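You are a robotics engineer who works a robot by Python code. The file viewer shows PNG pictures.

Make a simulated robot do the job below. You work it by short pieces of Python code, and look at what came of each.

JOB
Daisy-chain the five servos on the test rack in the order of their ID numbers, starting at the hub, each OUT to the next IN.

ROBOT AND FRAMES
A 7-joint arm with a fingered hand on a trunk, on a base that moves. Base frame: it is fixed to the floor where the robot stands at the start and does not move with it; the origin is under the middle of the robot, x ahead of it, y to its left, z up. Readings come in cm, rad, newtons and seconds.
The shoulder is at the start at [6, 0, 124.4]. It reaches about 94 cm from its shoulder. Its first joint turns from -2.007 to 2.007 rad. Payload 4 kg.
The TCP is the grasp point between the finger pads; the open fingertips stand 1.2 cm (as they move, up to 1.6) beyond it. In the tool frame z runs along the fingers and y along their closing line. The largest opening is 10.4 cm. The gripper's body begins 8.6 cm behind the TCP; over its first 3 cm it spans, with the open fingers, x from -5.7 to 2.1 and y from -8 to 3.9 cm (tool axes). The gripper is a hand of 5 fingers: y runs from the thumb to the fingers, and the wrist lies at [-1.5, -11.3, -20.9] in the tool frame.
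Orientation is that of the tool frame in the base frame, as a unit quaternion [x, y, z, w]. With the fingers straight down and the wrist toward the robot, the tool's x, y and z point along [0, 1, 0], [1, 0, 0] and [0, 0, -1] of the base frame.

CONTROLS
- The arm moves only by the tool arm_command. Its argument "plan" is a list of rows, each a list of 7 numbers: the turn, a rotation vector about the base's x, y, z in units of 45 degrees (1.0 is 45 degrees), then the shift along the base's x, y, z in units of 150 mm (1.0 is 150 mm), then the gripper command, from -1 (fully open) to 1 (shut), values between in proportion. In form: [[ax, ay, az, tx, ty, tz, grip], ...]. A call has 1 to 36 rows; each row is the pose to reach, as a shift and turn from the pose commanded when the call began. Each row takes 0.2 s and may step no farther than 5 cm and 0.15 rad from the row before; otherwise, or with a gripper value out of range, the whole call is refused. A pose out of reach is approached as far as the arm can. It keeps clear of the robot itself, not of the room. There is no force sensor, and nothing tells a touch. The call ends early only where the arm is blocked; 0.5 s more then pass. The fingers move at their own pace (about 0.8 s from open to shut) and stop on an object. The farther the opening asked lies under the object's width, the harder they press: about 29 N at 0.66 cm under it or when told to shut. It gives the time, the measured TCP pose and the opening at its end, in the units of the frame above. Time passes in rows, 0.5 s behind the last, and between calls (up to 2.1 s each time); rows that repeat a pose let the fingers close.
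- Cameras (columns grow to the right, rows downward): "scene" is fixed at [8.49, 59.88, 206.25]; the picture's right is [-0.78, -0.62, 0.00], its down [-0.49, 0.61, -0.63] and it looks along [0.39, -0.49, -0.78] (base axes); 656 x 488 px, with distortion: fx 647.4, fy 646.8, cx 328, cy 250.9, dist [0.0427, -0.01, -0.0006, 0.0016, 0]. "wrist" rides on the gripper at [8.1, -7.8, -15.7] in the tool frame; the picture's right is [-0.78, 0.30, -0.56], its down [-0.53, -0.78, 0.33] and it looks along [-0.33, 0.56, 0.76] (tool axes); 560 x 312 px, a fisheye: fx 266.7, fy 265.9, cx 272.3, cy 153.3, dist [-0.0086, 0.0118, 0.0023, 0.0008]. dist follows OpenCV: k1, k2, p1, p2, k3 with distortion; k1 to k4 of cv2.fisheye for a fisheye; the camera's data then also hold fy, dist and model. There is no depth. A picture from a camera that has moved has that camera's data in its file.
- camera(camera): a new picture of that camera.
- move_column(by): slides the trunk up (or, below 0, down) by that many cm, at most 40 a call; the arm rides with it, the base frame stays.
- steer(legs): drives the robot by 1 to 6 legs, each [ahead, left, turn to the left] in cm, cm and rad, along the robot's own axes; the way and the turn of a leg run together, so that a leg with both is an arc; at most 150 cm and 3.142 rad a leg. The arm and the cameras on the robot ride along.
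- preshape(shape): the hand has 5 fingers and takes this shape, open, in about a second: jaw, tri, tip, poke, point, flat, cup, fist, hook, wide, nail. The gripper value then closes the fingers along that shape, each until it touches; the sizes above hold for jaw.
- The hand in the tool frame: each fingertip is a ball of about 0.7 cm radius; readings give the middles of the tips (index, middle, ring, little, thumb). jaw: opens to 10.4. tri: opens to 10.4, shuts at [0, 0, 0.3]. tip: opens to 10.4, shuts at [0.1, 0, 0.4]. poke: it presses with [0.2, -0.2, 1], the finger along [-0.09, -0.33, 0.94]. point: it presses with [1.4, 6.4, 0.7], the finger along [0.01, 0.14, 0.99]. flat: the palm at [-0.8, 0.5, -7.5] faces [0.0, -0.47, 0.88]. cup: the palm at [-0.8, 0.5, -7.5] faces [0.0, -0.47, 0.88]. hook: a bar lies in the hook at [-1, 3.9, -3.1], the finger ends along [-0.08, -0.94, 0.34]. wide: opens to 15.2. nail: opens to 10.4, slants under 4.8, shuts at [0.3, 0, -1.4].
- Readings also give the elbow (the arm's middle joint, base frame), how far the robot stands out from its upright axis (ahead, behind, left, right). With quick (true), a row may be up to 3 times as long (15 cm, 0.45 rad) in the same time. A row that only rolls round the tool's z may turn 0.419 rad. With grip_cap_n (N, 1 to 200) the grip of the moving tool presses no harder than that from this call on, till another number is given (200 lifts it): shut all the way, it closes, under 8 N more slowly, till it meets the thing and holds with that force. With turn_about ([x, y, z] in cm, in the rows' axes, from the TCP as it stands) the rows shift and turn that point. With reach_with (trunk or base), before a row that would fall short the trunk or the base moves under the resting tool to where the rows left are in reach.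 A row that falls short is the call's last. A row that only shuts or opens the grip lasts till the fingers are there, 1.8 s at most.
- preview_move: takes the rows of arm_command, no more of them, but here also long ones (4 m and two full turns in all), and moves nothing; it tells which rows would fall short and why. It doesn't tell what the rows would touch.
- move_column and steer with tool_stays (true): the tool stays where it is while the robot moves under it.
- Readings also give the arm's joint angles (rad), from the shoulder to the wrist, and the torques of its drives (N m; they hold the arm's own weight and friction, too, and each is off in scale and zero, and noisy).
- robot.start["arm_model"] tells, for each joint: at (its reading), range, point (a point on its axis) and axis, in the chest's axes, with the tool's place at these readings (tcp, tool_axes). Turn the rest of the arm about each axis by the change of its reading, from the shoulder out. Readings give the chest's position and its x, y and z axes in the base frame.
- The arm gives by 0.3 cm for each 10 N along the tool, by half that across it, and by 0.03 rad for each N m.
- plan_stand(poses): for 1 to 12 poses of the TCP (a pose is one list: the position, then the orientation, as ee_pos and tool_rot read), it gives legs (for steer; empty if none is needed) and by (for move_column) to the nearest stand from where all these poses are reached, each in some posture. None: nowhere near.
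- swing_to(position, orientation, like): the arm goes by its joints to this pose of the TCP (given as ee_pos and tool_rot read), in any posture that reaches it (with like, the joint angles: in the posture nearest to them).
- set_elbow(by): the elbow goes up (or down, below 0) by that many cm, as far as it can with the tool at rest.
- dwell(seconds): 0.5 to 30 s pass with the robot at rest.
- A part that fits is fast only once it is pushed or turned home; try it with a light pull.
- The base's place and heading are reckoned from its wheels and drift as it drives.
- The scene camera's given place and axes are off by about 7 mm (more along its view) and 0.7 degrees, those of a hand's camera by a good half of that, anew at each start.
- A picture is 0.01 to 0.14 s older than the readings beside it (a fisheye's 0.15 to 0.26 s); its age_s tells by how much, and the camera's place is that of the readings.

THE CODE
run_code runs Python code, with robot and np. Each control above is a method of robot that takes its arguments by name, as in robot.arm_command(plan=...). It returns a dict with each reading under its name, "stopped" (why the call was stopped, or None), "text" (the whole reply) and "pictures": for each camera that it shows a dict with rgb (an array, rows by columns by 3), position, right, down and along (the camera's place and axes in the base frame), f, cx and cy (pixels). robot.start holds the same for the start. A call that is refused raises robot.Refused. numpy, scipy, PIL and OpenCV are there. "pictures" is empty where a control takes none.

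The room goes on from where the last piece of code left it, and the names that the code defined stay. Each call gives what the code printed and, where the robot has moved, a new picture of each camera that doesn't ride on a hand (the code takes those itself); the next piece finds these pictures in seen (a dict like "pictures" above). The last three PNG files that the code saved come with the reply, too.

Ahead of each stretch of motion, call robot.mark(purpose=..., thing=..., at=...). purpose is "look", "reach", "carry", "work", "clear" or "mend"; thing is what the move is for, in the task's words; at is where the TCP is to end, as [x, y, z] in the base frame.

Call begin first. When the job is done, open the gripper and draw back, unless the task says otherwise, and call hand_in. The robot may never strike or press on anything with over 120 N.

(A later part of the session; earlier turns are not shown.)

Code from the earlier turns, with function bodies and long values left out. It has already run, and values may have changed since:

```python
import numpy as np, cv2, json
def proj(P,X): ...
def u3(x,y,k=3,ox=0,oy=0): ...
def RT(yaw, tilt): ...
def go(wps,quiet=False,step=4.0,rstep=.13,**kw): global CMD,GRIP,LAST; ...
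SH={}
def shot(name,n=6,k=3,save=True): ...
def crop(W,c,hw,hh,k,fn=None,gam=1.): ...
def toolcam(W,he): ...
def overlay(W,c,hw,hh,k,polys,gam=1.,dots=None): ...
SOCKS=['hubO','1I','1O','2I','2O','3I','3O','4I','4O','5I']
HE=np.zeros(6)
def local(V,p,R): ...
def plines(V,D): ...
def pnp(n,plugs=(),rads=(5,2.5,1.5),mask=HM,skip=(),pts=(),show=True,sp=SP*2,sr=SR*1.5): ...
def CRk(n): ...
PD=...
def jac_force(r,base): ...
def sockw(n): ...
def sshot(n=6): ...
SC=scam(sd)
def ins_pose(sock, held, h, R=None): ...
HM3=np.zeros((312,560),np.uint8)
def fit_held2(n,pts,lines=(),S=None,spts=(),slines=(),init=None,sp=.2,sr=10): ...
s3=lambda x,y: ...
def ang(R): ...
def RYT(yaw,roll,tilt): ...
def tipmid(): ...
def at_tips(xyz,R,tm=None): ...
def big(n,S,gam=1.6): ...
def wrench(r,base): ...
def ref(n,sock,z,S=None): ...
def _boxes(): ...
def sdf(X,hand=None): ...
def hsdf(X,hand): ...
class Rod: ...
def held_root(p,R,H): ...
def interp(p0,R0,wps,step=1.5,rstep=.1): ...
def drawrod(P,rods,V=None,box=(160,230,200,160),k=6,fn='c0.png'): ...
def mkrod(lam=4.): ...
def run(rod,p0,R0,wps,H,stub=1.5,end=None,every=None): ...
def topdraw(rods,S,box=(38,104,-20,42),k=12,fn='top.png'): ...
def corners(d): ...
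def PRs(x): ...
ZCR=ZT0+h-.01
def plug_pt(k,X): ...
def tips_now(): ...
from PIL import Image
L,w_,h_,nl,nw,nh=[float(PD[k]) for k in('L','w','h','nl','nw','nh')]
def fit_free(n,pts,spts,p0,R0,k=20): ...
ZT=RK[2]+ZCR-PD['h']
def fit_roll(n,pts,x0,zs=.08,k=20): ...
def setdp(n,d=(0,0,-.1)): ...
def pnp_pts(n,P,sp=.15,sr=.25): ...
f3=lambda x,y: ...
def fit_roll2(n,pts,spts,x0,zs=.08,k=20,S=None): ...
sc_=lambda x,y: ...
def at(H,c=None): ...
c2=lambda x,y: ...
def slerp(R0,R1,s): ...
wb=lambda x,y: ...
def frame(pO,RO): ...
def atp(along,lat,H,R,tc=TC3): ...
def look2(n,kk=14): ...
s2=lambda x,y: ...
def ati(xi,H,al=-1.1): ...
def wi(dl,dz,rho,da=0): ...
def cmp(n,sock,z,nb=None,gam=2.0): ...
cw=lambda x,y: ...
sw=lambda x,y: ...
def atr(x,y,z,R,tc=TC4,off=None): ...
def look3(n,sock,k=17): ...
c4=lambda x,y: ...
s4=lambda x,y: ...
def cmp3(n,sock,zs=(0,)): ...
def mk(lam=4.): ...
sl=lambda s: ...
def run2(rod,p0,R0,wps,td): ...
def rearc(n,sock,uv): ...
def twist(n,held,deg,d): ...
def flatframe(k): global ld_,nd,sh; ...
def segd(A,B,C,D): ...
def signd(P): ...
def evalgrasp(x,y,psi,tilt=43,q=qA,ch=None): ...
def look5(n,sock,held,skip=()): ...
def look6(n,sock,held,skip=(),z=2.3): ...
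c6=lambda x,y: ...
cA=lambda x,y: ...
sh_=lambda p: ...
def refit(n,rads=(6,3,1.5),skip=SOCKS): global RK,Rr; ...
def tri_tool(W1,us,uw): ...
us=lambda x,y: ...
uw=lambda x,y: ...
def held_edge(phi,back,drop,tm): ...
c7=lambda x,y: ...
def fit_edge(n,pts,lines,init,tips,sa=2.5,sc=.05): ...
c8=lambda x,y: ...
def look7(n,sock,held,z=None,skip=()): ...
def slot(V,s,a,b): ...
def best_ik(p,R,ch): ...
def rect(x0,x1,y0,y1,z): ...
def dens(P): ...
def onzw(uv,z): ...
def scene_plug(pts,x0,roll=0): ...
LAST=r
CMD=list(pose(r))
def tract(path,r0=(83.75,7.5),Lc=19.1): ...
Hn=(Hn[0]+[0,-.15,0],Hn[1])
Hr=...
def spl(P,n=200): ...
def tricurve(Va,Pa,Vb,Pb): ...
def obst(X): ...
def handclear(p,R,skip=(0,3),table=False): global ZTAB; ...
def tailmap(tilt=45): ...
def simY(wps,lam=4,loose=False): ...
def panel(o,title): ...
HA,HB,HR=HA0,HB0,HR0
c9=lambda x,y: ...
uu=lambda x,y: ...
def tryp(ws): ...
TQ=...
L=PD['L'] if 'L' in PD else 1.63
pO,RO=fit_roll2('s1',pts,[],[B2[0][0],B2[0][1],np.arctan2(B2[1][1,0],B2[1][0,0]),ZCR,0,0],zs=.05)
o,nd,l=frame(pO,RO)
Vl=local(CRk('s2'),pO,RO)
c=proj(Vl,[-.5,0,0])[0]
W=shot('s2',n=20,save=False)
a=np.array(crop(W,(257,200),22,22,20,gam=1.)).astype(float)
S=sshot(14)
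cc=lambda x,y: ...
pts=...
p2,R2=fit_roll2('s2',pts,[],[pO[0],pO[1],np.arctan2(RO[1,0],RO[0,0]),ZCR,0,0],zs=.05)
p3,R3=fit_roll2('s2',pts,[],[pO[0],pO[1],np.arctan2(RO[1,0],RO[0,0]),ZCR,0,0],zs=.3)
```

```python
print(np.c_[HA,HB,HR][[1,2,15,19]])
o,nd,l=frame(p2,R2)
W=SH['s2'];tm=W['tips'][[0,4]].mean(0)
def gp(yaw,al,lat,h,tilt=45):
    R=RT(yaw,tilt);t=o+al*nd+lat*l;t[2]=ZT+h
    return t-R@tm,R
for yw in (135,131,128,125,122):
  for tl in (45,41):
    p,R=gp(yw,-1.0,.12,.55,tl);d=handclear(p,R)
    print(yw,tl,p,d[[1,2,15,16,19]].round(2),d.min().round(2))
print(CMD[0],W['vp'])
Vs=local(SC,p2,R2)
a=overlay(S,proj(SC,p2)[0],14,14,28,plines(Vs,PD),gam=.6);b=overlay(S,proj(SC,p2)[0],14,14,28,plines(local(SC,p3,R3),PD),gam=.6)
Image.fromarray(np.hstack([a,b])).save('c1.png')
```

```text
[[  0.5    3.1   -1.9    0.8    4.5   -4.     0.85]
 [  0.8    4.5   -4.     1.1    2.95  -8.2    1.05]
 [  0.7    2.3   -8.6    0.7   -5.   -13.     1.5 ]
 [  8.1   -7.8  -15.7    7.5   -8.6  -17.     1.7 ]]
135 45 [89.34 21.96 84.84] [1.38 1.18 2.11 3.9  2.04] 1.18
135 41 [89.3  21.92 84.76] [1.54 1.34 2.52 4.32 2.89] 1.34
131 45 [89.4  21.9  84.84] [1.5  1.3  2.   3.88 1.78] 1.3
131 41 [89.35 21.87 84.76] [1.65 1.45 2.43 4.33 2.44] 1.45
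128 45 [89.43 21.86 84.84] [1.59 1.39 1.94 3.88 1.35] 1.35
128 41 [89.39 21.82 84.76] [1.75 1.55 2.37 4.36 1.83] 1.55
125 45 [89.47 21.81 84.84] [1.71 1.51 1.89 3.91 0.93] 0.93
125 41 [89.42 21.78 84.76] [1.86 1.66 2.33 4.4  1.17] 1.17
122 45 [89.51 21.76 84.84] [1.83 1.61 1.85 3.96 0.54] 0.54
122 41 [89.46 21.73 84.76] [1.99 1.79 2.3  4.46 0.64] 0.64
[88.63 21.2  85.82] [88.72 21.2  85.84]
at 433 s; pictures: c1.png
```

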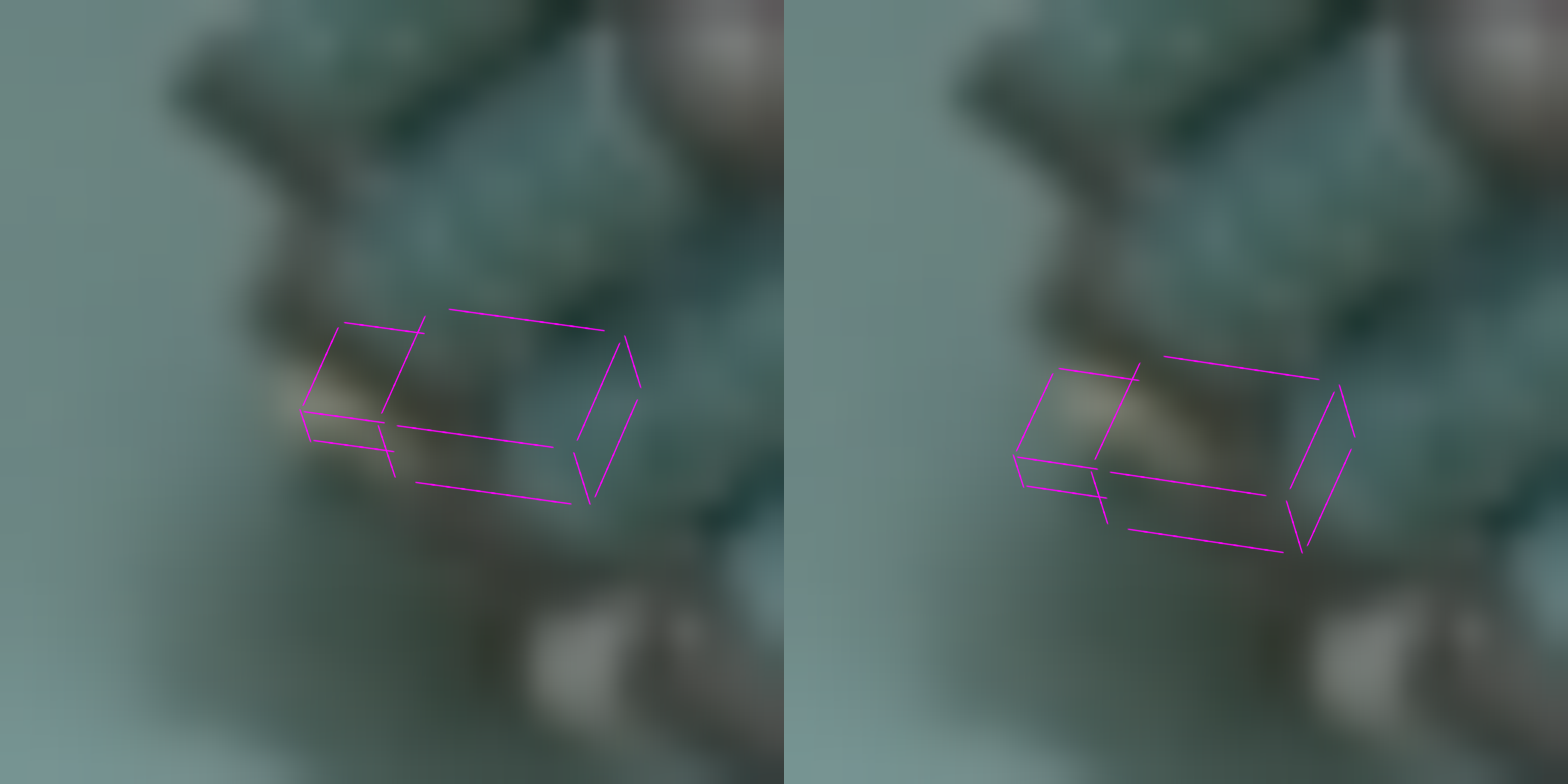

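```python
p,R=gp(129,-1.0,.14,.58);p=p+(W['cmd'][0]-W['vp'])*[.5,.5,1]
pm=p+[0,0,.75]
go([(pm,R,None,.6),(p,R,None,.4)],rstep=.06,grip_cap_n=6)
print('F',jac_force(LAST,TQ))
W=shot('s3',n=16,save=False);pnp('s3',mask=HM3,skip=SOCKS,show=False)
Vl=local(CRk('s3'),p2,R2);c=(267,196)
a=np.array(crop(W,c,22,22,20,gam=1.)).astype(float)
Image.fromarray((np.clip((a-5)/140,0,1)**.6*255).astype(np.uint8)).save('c0.png')
Image.fromarray(overlay(W,c,22,22,20,plines(Vl,PD),gam=.7)).save('c1.png')
crop(W,(260,156),140,156,3,'c2.png',gam=.8)
```

```text
t 433.8 n 4 pos [89.24 21.93 84.96] err [-0.12  0.04  0.11] roterr [-0.    0.2   0.23] w 2.15 q [ 0.46  1.56  1.03  1.19 -0.13  0.71 -2.68] tips [0.33, 1.82, -1.3] [0.21, -1.85, -1.43] chest [24.45, 0.62, 116.95]
F [ 0.14 -0.46  2.44]
s3 edges 32 med 0.19 dp [0.1  0.06 0.13] [ 0.03  0.02 -0.07] TCP [89.34 21.99 85.09] minus cmd [-0.02  0.1   0.24] [0.03 0.22 0.16]
c2.png origin 120 0 k 3
at 434 s; pictures: scene, c0.png, c1.png, c2.png
```

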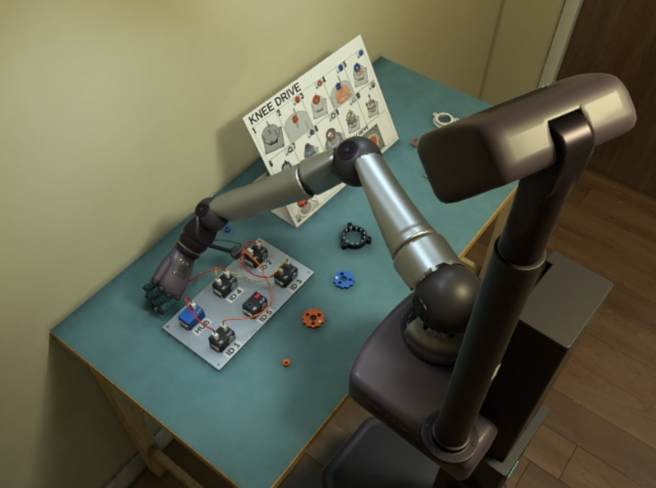

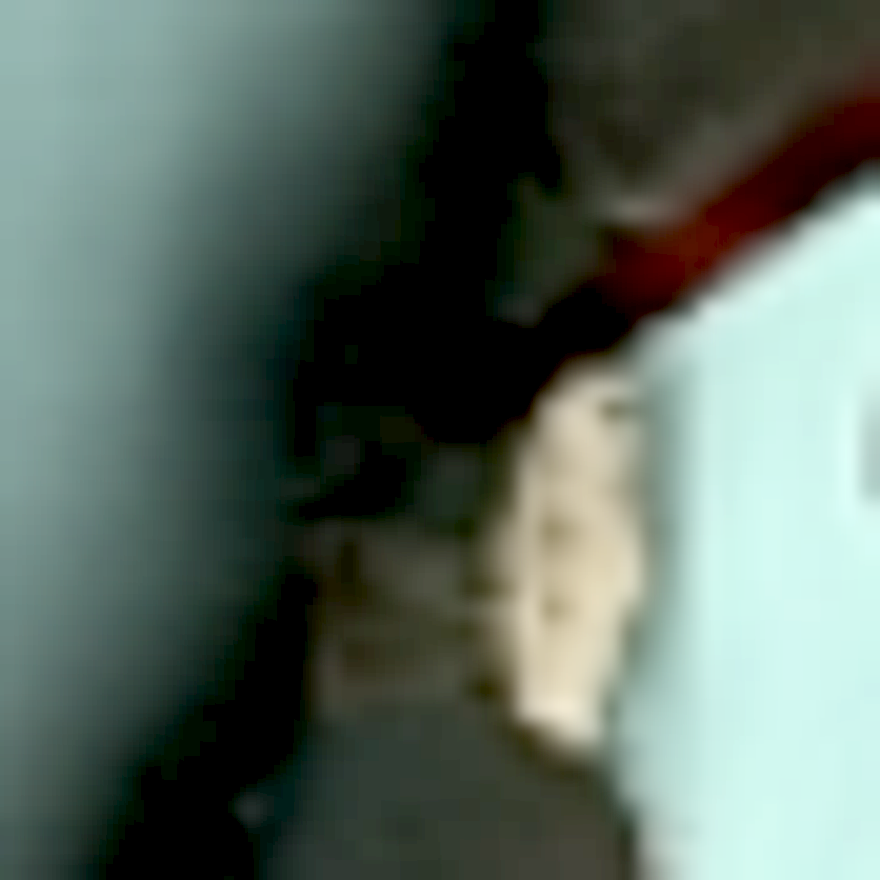

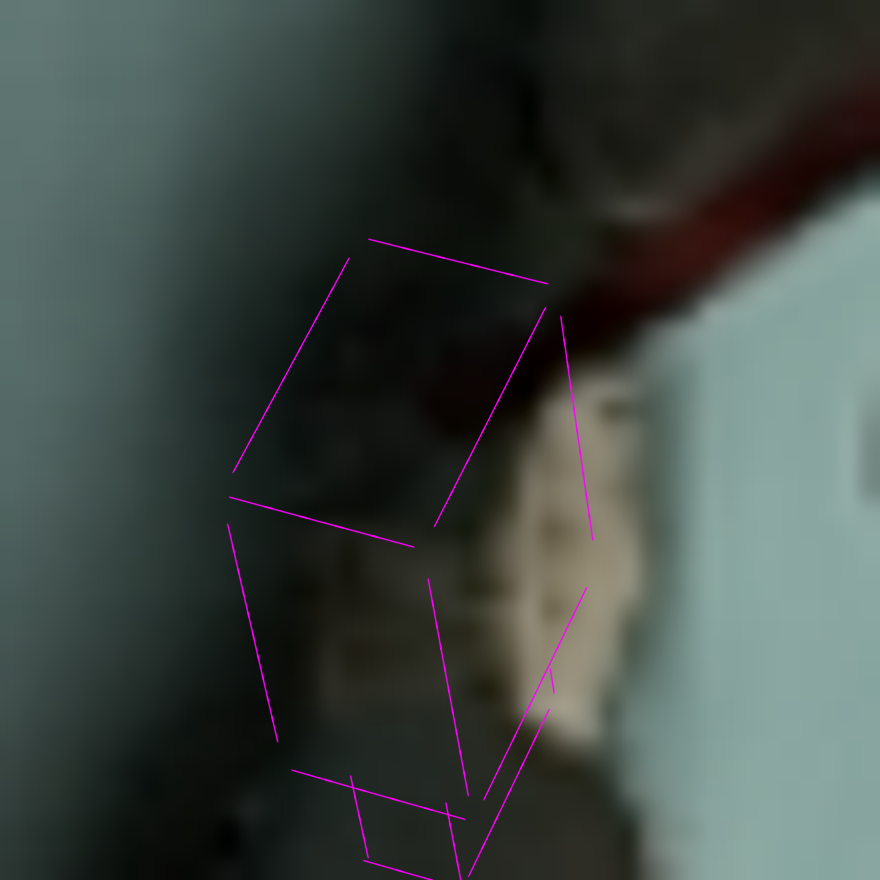

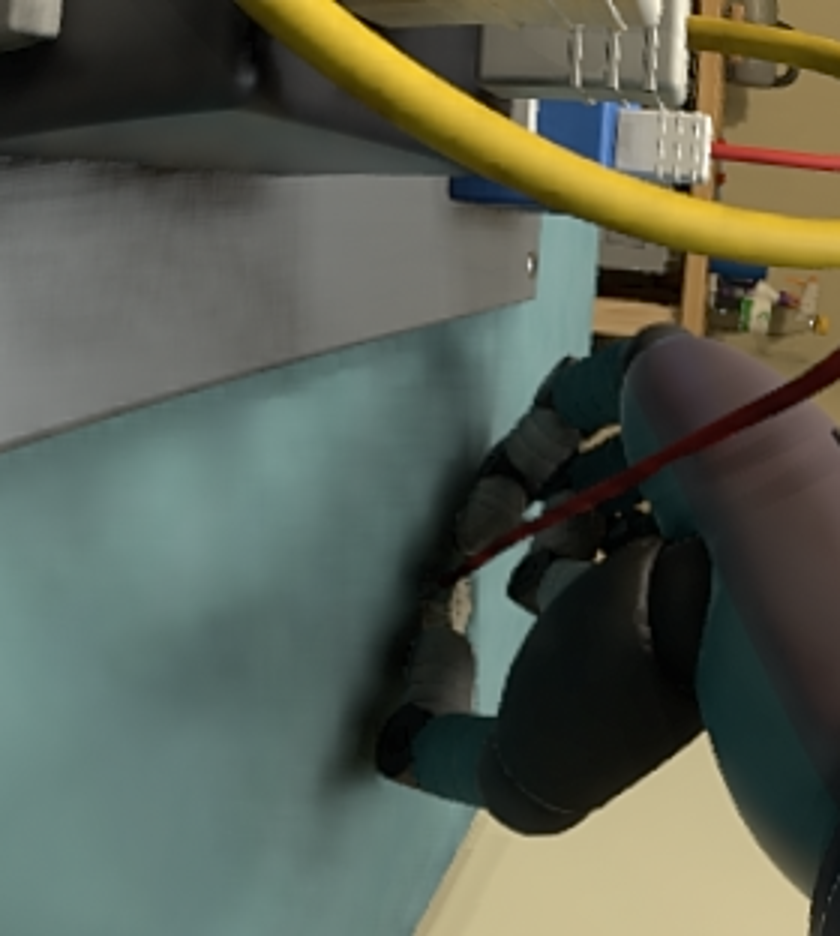

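```python
cc=lambda x,y:u3(x,y,20,245,174)
pts=[((-L,-w_,-h_),cc(297,525)),((-L,-w_,h_),cc(482,565)),((-L,w_,h_),cc(612,335)),((0,w_,h_),cc(648,580))]
p4,R4=fit_roll2('s3',pts,[],[p2[0],p2[1],np.arctan2(R2[1,0],R2[0,0]),ZCR,0,0],zs=.05)
S=sshot(14)
Image.fromarray(overlay(S,proj(SC,p4)[0],14,14,28,plines(local(SC,p4,R4),PD),gam=.6)).save('c2.png')
```

```text
res [-0.5  0.1 -0.4 -0.1  0.5  1.  -0.  -1.5  0.3  0.7] world [89.85 22.28 85.44] psi 30.36149631549897 pitch roll [0.24 3.41]
tips in plug [-2.    1.65  0.24 -1.45 -1.96  0.62] | along, lateral, height [-2.    1.64  0.72 -1.45 -1.99  0.89]
at 434 s; pictures: c1.png, c2.png
```

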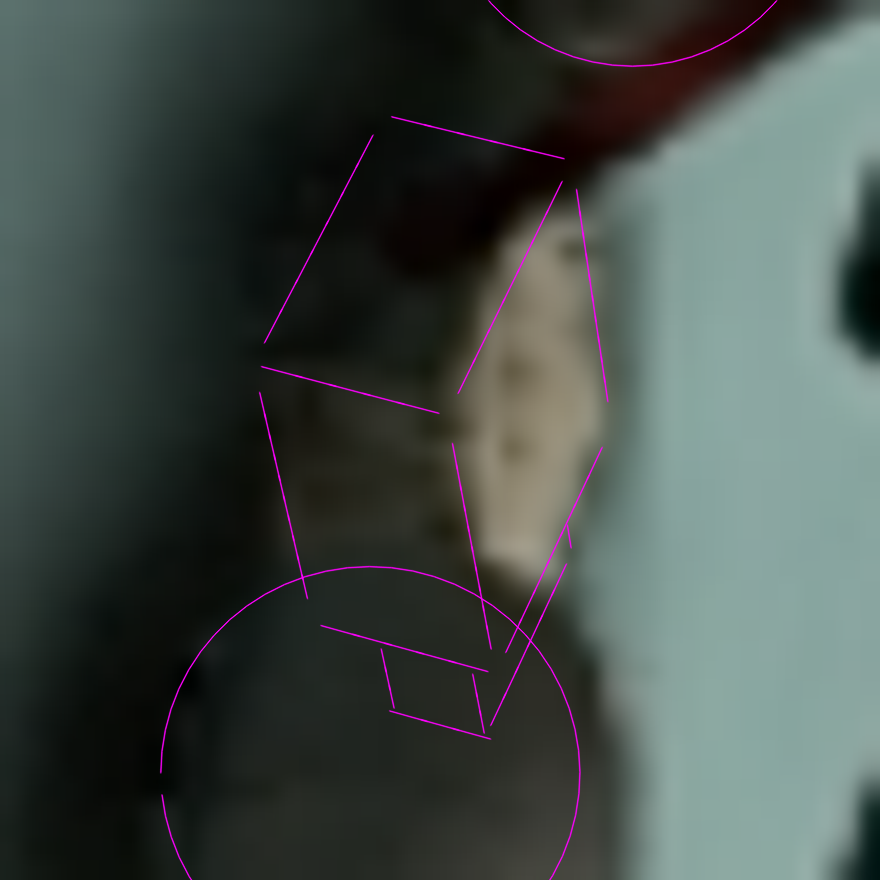

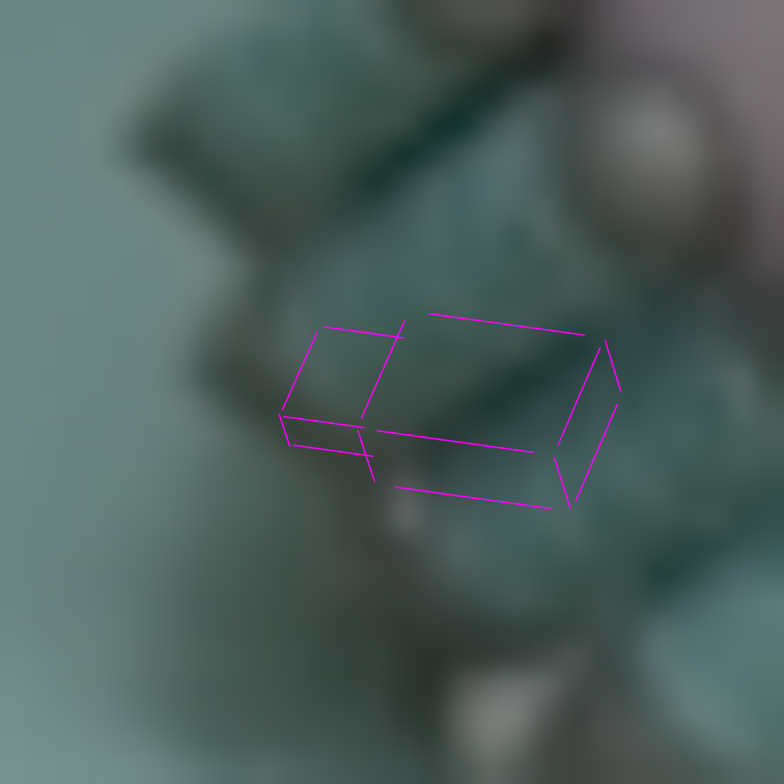

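```python
names=[]
for n,Wx in SH.items():
    if 'vp' in Wx and 'tips' in Wx:
        t=(Wx['vp']+Wx['tips'][[0,4]]@Wx['vR'].T)[:,2]-ZT
        if t.min()<1.0:
            tc=(Wx['cmd'][0]+Wx['tips'][[0,4]]@Wx['cmd'][1].T)[:,2]-ZT
            tr=(Wx['tp']+Wx['tips'][[0,4]]@Wx['tR'].T)[:,2]-ZT
            print(n,Wx['vp'],'vis',t,'cmd',tc,'read',tr,'gap',Wx['tips'][0,1]-Wx['tips'][4,1],'tilt',np.degrees(np.arcsin(-Wx['vR'][2,0])).round(1));names.append(n)
print(list(SH)[-60:])
```

```text
a4 [90.58  8.54 86.32] vis [0.93 1.06] cmd [0.91 1.02] read [0.76 0.88] gap 3.83 tilt 42.0
a5 [90.97  8.69 86.  ] vis [0.78 1.26] cmd [0.59 1.06] read [0.84 1.31] gap 0.91 tilt 42.3
a6 [90.96  8.66 86.08] vis [0.85 1.33] cmd [0.59 1.06] read [0.84 1.31] gap 0.91 tilt 42.2
b1 [96.67  1.09 86.18] vis [0.84 0.85] cmd [1.02 1.02] read [0.93 0.94] gap 3.66 tilt 39.8
b2 [96.7   1.04 86.03] vis [0.67 0.82] cmd [0.54 0.7 ] read [0.7  0.85] gap 2.3600000000000003 tilt 40.1
c3 [55.18 28.51 85.13] vis [0.81 0.91] cmd [0.91 1.03] read [0.72 0.82] gap 3.73 tilt 45.0
e3 [ 50.07 -60.3   84.74] vis [0.53 0.58] cmd [0.53 0.59] read [0.64 0.69] gap 3.67 tilt 42.7
f7 [50.43  2.44 84.97] vis [0.8  0.84] cmd [0.66 0.73] read [0.76 0.8 ] gap 3.63 tilt 47.9
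f8 [50.37  2.44 85.01] vis [0.62 0.79] cmd [0.42 0.64] read [0.53 0.72] gap 2.82 tilt 47.7
g10 [58.95 18.36 84.97] vis [0.53 0.69] cmd [0.79 0.96] read [0.69 0.86] gap 2.8200000000000003 tilt 47.8
g13 [58.63 18.73 85.07] vis [0.57 0.88] cmd [0.79 1.1 ] read [0.73 1.05] gap 2.54 tilt 47.8
h4 [59.8  18.76 85.14] vis [0.8  1.02] cmd [0.72 0.95] read [0.72 0.94] gap 2.32 tilt 46.7
j1 [46.08 29.97 85.4 ] vis [0.88 0.93] cmd [1.03 1.11] read [0.98 1.03] gap 3.46 tilt 58.0
j2 [46.29 29.91 85.32] vis [0.6  0.76] cmd [0.76 0.93] read [0.7  0.86] gap 1.88 tilt 58.0
k1 [94.4  22.44 84.88] vis [0.63 0.82] cmd [0.61 0.81] read [0.63 0.82] gap 3.74 tilt 43.3
k2 [93.86 22.46 85.02] vis [0.83 0.98] cmd [0.52 0.68] read [0.83 0.98] gap 2.5999999999999996 tilt 43.1
l1 [94.04  5.32 84.94] vis [0.63 0.81] cmd [0.54 0.75] read [0.63 0.81] gap 3.5700000000000003 tilt 46.3
m2 [ 85.77 -61.63  85.  ] vis [0.7  0.77] cmd [0.52 0.59] read [0.7  0.77] gap 3.37 tilt 45.1
t2 [ 56.18 -15.88  84.95] vis [0.55 0.82] cmd [0.68 0.94] read [0.65 0.92] gap 3.59 tilt 46.1
t3 [ 56.01 -16.04  85.11] vis [0.63 0.86] cmd [0.42 0.66] read [0.58 0.81] gap 2.6 tilt 46.1
t4 [ 56.01 -16.04  85.11] vis [0.63 0.86] cmd [0.42 0.66] read [0.58 0.81] gap 2.6 tilt 46.1
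t5 [ 55.88 -15.98  85.14] vis [0.78 0.93] cmd [0.68 0.83] read [0.73 0.88] gap 1.8900000000000001 tilt 46.0
v3 [84.59 26.92 84.55] vis [0.7  0.75] cmd [0.57 0.64] read [0.7  0.75] gap 3.63 tilt 20.0
v5 [93.23 35.06 84.68] vis [0.82 0.93] cmd [0.77 0.88] read [0.82 0.93] gap 2.38 tilt 20.1
v7 [88.29 15.16 85.06] vis [0.84 0.9 ] cmd [0.46 0.52] read [0.8  0.86] gap 3.59 tilt 44.9
s3 [89.34 21.99 85.09] vis [0.72 0.89] cmd [0.47 0.65] read [0.59 0.76] gap 3.67 tilt 44.8
['l4', 'l5', 'l6', 'l7', 'l8', 'l9', 'l10', 'l11', 'm0', 'm1', 'm2', 'm3', 'm4', 'm5', 'm6', 'y1', 'y2', 'y3', 'y4', 'y5', 'y6', 'y7', 't1', 't2', 't3', 't4', 't5', 'u1', 'u2', 'u3', 'u4', 'u5', 'u6', 'u7', 'u8', 'u9', 'u10', 'u11', 'v1', 'v2', 'v3', 'v4', 'v5', 'v6', 'v7', 'v8', 'r1', 'r2', 'r3', 'r4', 'r5', 'r6', 'r7', 'r8', 'r9', 'r10', 'r11', 's1', 's2', 's3']
at 434 s; pictures: none, as the robot has not moved
```

```python
def enh(n,c=(267,196),hw=20,k=13,lo=5,hi=150):
    a=np.array(crop(SH[n],c,hw,hw+4,k,gam=1.)).astype(float)
    return (np.clip((a-lo)/(hi-lo),0,1)**.6*255).astype(np.uint8)
Image.fromarray(np.hstack([enh('s3'),enh('v7',hi=220),enh('m2',hi=220)])).save('c0.png')
Image.fromarray(np.hstack([overlay(SH[n],(267,196),20,24,13,plines(local(toolcam(SH[n],HE),*Hn),PD),gam=.6) for n in('s3','v7','m2')])).save('c1.png')
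print(Hn,Hr)
for n in('v8','r1','m3'):
    print(n,SH[n].get('held'),SH[n]['tips'][[0,4]])
```

```text
(array([-0.36, -0.15, -0.22]), array([[-0.71,  0.  , -0.71],
       [ 0.  ,  1.  ,  0.  ],
       [ 0.71,  0.  , -0.71]])) (array([-0.41, -0.25, -0.14]), array([[-0.74,  0.02, -0.68],
       [ 0.01,  1.  ,  0.01],
       [ 0.68, -0.  , -0.74]]))
v8 (array([-0.41, -0.25, -0.14]), array([[-0.74,  0.02, -0.68],
       [ 0.01,  1.  ,  0.01],
       [ 0.68, -0.  , -0.74]])) [[ 0.44  0.84 -1.26]
 [ 0.13 -1.46 -1.51]]
r1 (array([-0.4 , -0.32, -0.12]), array([[-0.73, -0.01, -0.69],
       [-0.01,  1.  , -0.01],
       [ 0.69,  0.  , -0.73]])) [[ 0.44  0.84 -1.26]
 [ 0.13 -1.46 -1.51]]
m3 None [[ 0.36  1.07 -1.42]
 [ 0.31 -1.33 -1.63]]
at 434 s; pictures: c0.png, c1.png
```

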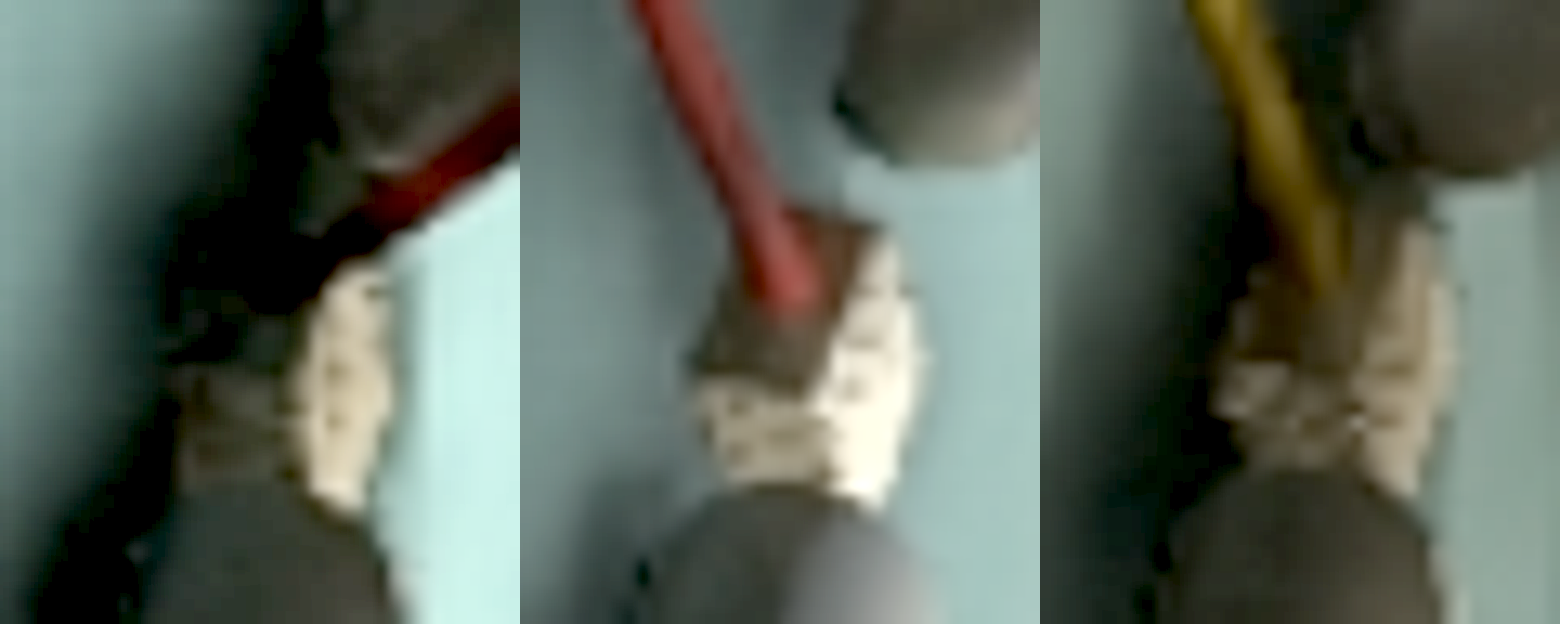

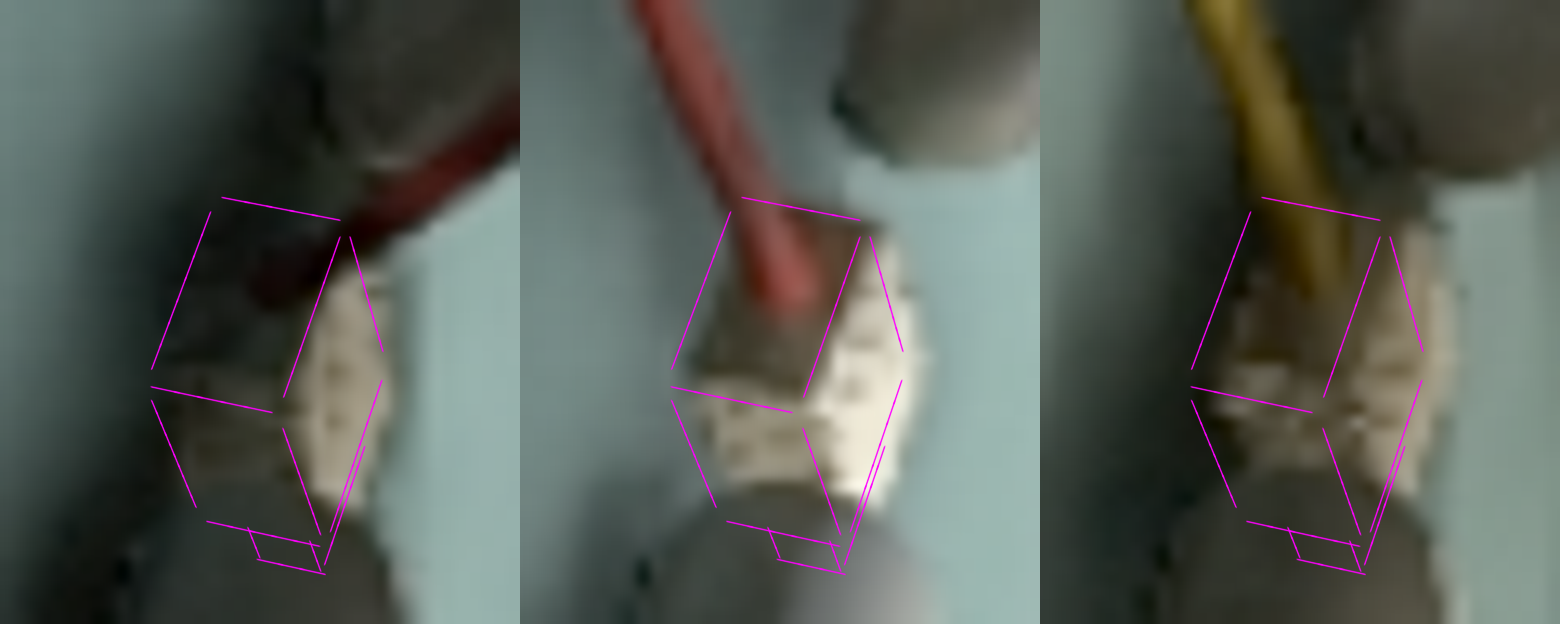

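```python
o,nd,l=frame(p4,R4)
R=RT(126,45);t=CMD[0]+CMD[1]@tm+.27*nd+.06*l+[0,0,-.07];p=t-R@tm
print(handclear(p,R).min())
go([(p,R,None)],grip_cap_n=6)
print('F',jac_force(LAST,TQ))
W=shot('s4',n=10,save=False)
Image.fromarray(np.hstack([enh('s3'),enh('s4'),enh('v7',hi=220)])).save('c0.png')
```

```text
0.8593141289153692
t 434.5 n 1 pos [89.59 22.1  84.93] err [-0.01  0.07  0.15] roterr [-0.01  0.23  0.1 ] w 2.15 q [ 0.46  1.55  1.03  1.22 -0.13  0.64 -2.65] tips [0.33, 1.82, -1.3] [0.19, -1.81, -1.61] chest [24.23, 0.57, 116.96]
F [ 0.01 -0.9   2.44]
at 435 s; pictures: scene, c0.png
```

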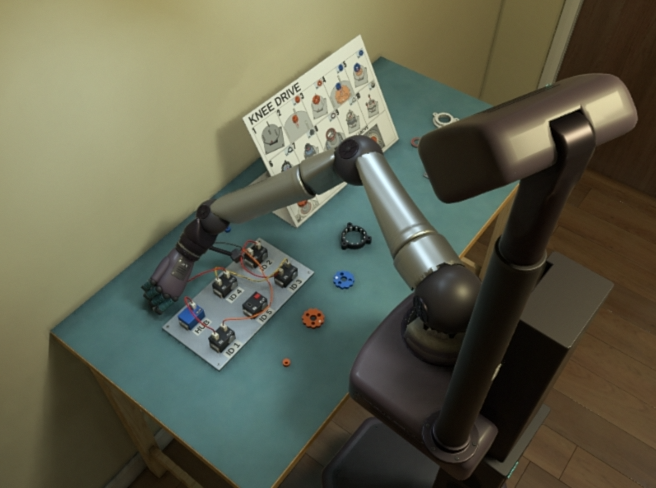

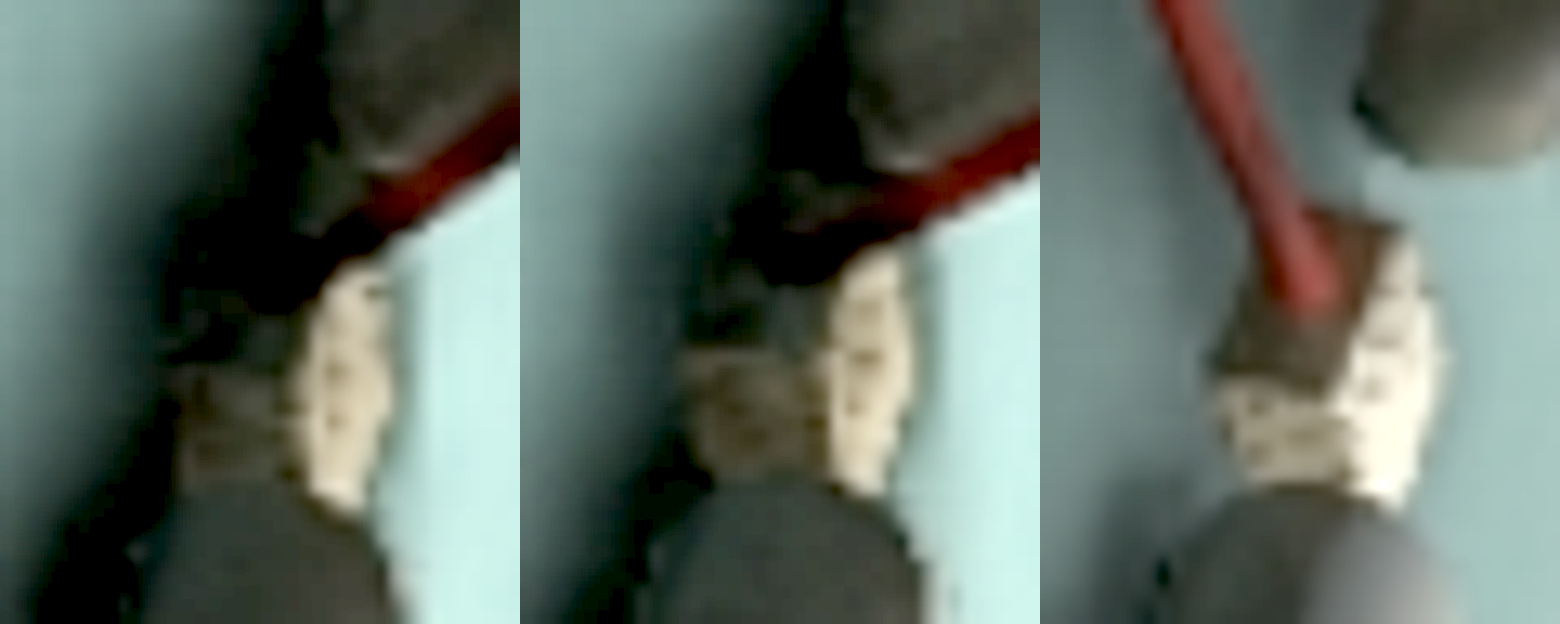

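```python
go([(CMD[0],None,1.),(CMD[0],None,1.),(CMD[0],None,1.)],grip_cap_n=6)
print('F',jac_force(LAST,TQ))
W=shot('s5',n=10,save=False)
Image.fromarray(np.hstack([enh('s4'),enh('s5'),enh('v8',hi=220)])).save('c0.png')
crop(W,(260,156),140,156,3,'c2.png',gam=.8)
```

```text
t 435.8 n 3 pos [89.66 22.16 84.98] err [0.06 0.13 0.2 ] roterr [ 0.03  0.24 -0.  ] w 1.05 q [ 0.46  1.55  1.03  1.22 -0.12  0.64 -2.65] tips [0.36, 1.03, -1.49] [0.18, -1.22, -1.67] chest [24.25, 0.61, 116.95]
F [0.52 1.3  3.19]
c2.png origin 120 0 k 3
at 436 s; pictures: scene, c0.png, c2.png
```

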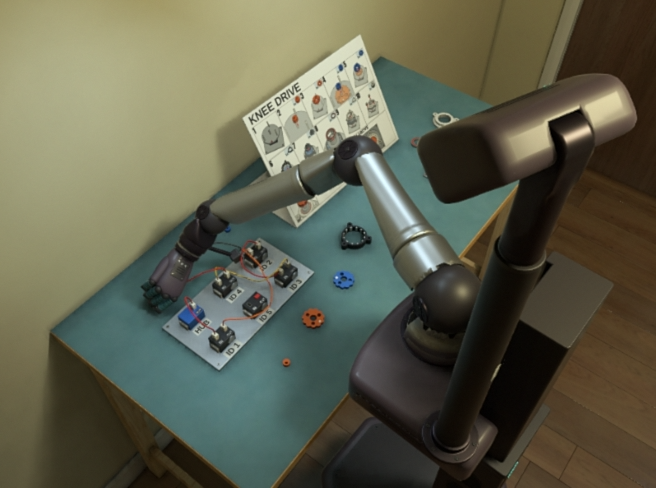

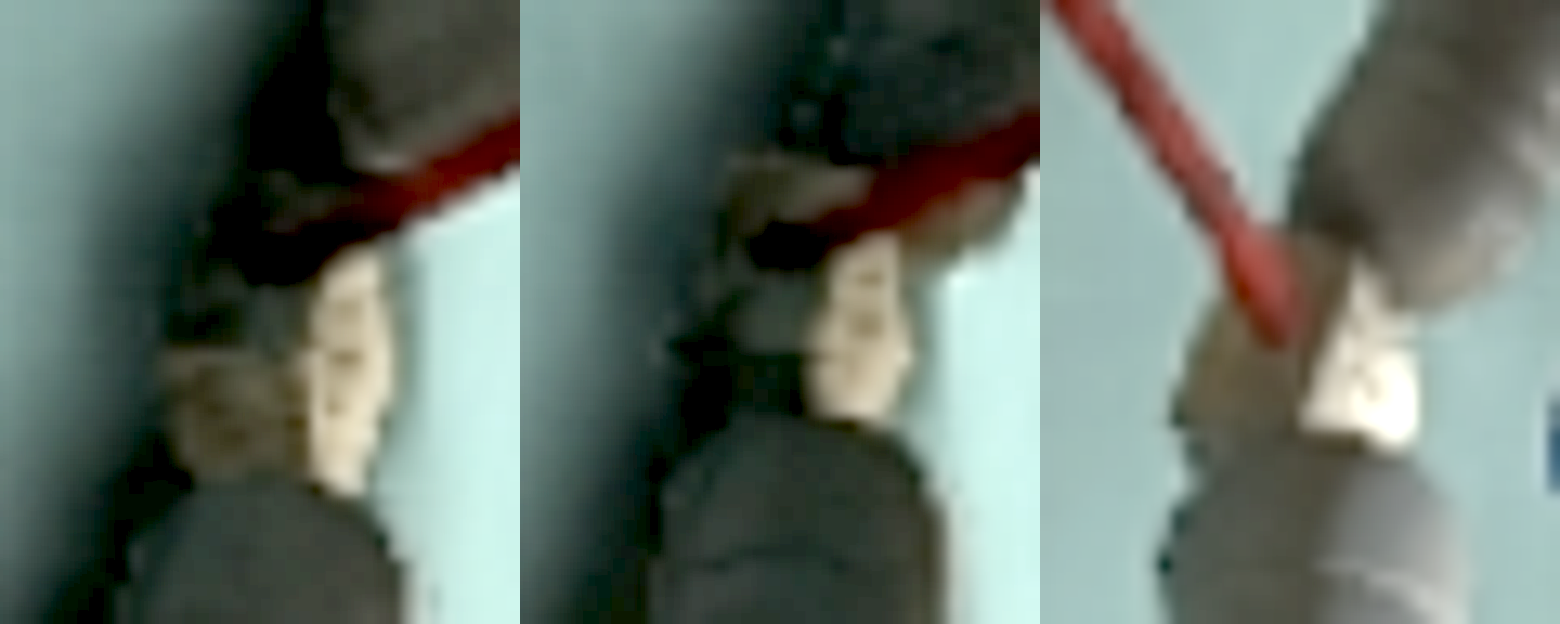

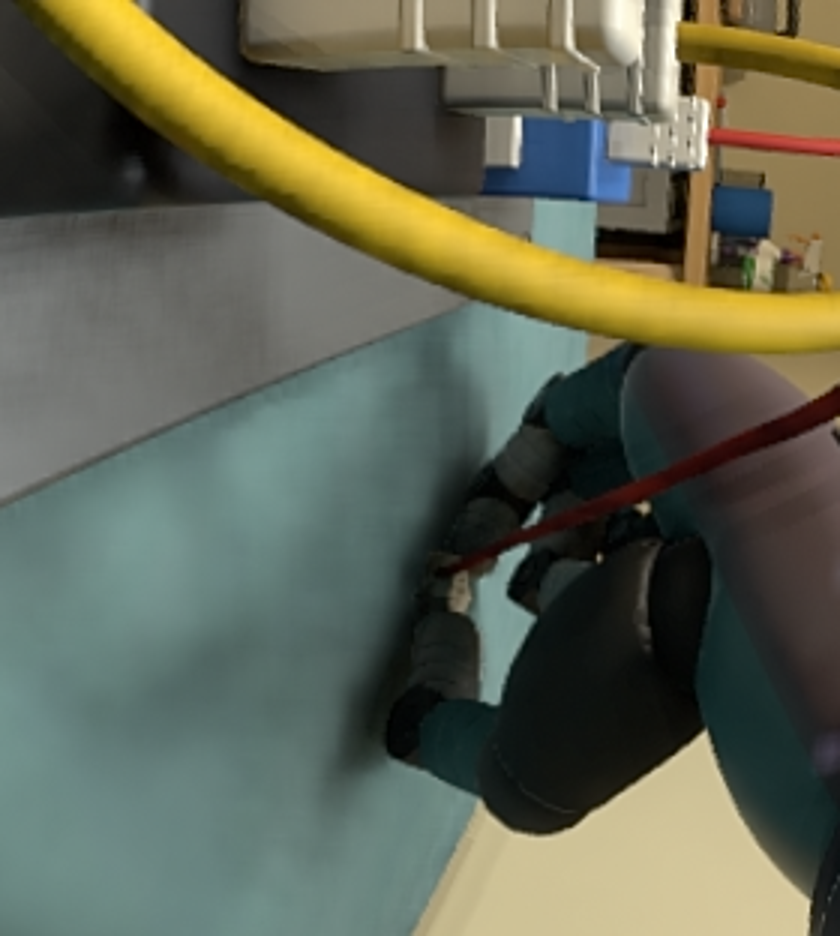

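```python
robot.mark(purpose='carry',thing="last red lead's free plug to ID 5 IN",at=[float(x) for x in sockw('5I')+[0,0,1.5]])
p0=CMD[0].copy()
go([(p0+[0,0,.35],None,None,.4),(p0+[0,0,2.75],None,None,.8),(p0+[-.3,-.3,6.5],None,None,1.4)],grip_cap_n=6)
W=shot('s6',n=12,save=False);pnp('s6',mask=HM3,skip=SOCKS,show=False)
Image.fromarray(np.hstack([np.array(crop(W,(268,196),20,20,20,gam=.8)),overlay(W,(268,196),20,20,20,plines(local(toolcam(W,HE),*Hn),PD),gam=.8)])).save('c0.png')
crop(W,(280,156),280,156,2,'c2.png',gam=.8)
S=sshot(8);crop(S,(225,290),90,70,6,'c1.png',gam=.8)
```

```text
t 438.0 n 7 pos [89.26 21.73 91.28] err [-0.04 -0.    0.  ] roterr [ 0.03  0.24 -0.  ] w 0.84 q [ 0.49  1.41  1.04  1.3  -0.08  0.66 -2.59] tips [0.36, 1.03, -1.39] [0.31, -1.23, -1.45] chest [24.31, 0.55, 117.22]
s6 edges 42 med 0.11 dp [ 0.16  0.05 -0.02] [-0.06 -0.03 -0.17] TCP [89.42 21.78 91.26] minus cmd [ 0.12  0.05 -0.02] [-0.03  0.21 -0.18]
c2.png origin 0 0 k 2
c1.png origin 135 220 k 6
at 438 s; pictures: scene, c0.png, c2.png, c1.png
```

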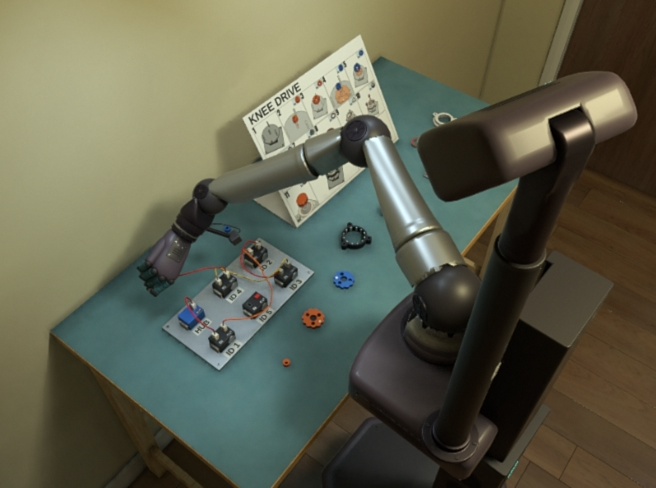

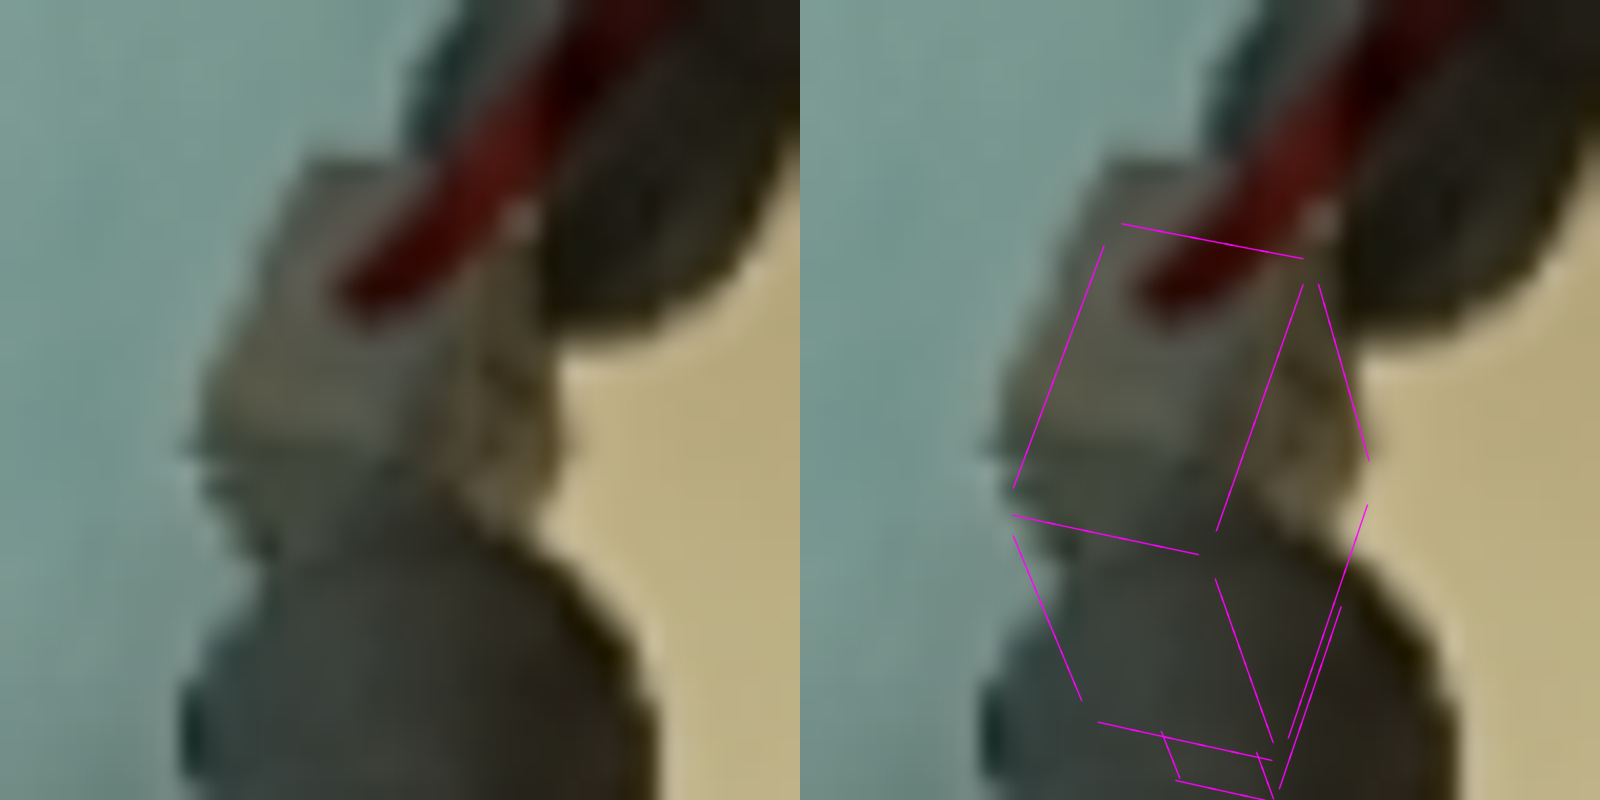

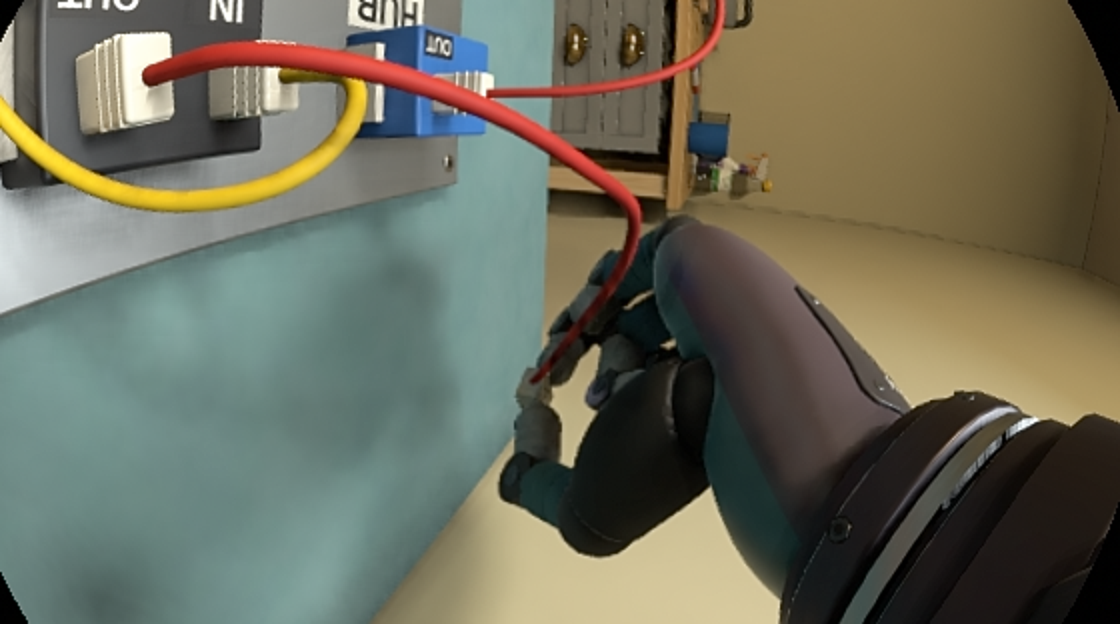

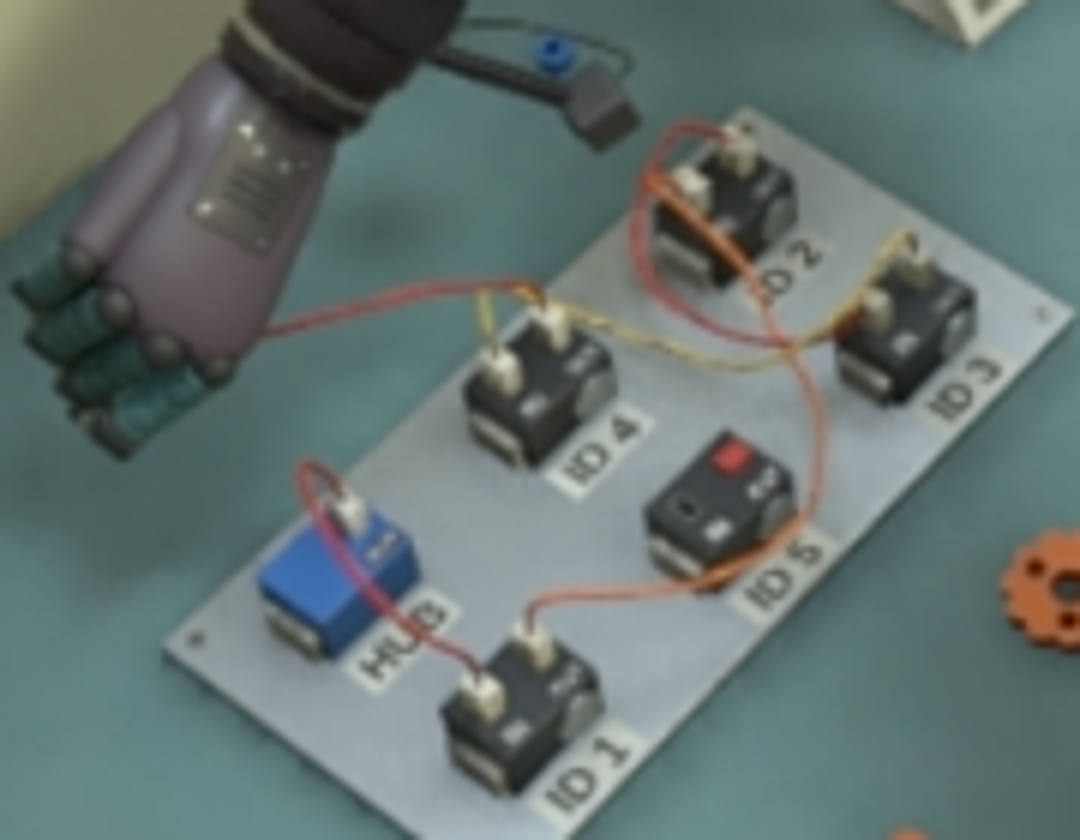

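```python
pts=[((-L,w_,-h_),c6(310,155),.5),((-L,w_,h_),c6(525,200),.7),((-L,-w_,-h_),c6(190,440),.5),((-L,-w_,h_),c6(415,478),.7),((0,w_,h_),c6(567,450),.7)]
Hs=fit_held2('s6',pts,init=(Hn[0]+[0,.08,0],Hn[1]))
print(Hs)
pI,RI=ins_pose('5I',Hs,1.6);print(pI,RI.round(3),RT(2.4,-44).round(3))
for s in SOCKS: print(s,sockw(s))
```

```text
res [ 0.4  0.4 -0.9 -0.1  0.9 -0.3 -0.8  0.2 -0.1 -0.2]
rot(roll,pitch,yaw) [ 0.33  0.34 -3.69] sd [0.09 0.1  0.15] [1.77 2.03 1.76]
in rack: shoulder [15.44 11.06  2.92] nose tip [16.07 11.42  2.92] axis [ 0.87  0.5  -0.01] width dir [-0.5   0.87  0.01]
tips in plug [-1.25  1.02  0.36 -1.11 -1.23  0.45]
(array([-0.21, -0.07, -0.29]), array([[-0.7 , -0.05, -0.71],
       [-0.06,  1.  , -0.01],
       [ 0.71,  0.04, -0.7 ]]))
[69.96 11.48 90.98] [[-0.08  1.    0.01]
 [ 0.71  0.05  0.7 ]
 [ 0.7   0.06 -0.71]] [[-0.03  1.   -0.03]
 [ 0.72  0.04  0.69]
 [ 0.69  0.   -0.72]]
hubO [78.57 19.38 88.7 ]
1I [69.47 21.6  88.7 ]
1O [69.58 19.01 88.7 ]
2I [79.34  1.   88.7 ]
2O [79.45 -1.6  88.7 ]
3I [70.34  0.62 88.7 ]
3O [70.45 -1.97 88.7 ]
4I [78.9  11.49 88.7 ]
4O [79.01  8.89 88.7 ]
5I [69.91 11.11 88.7 ]
at 438 s; pictures: c1.png
```

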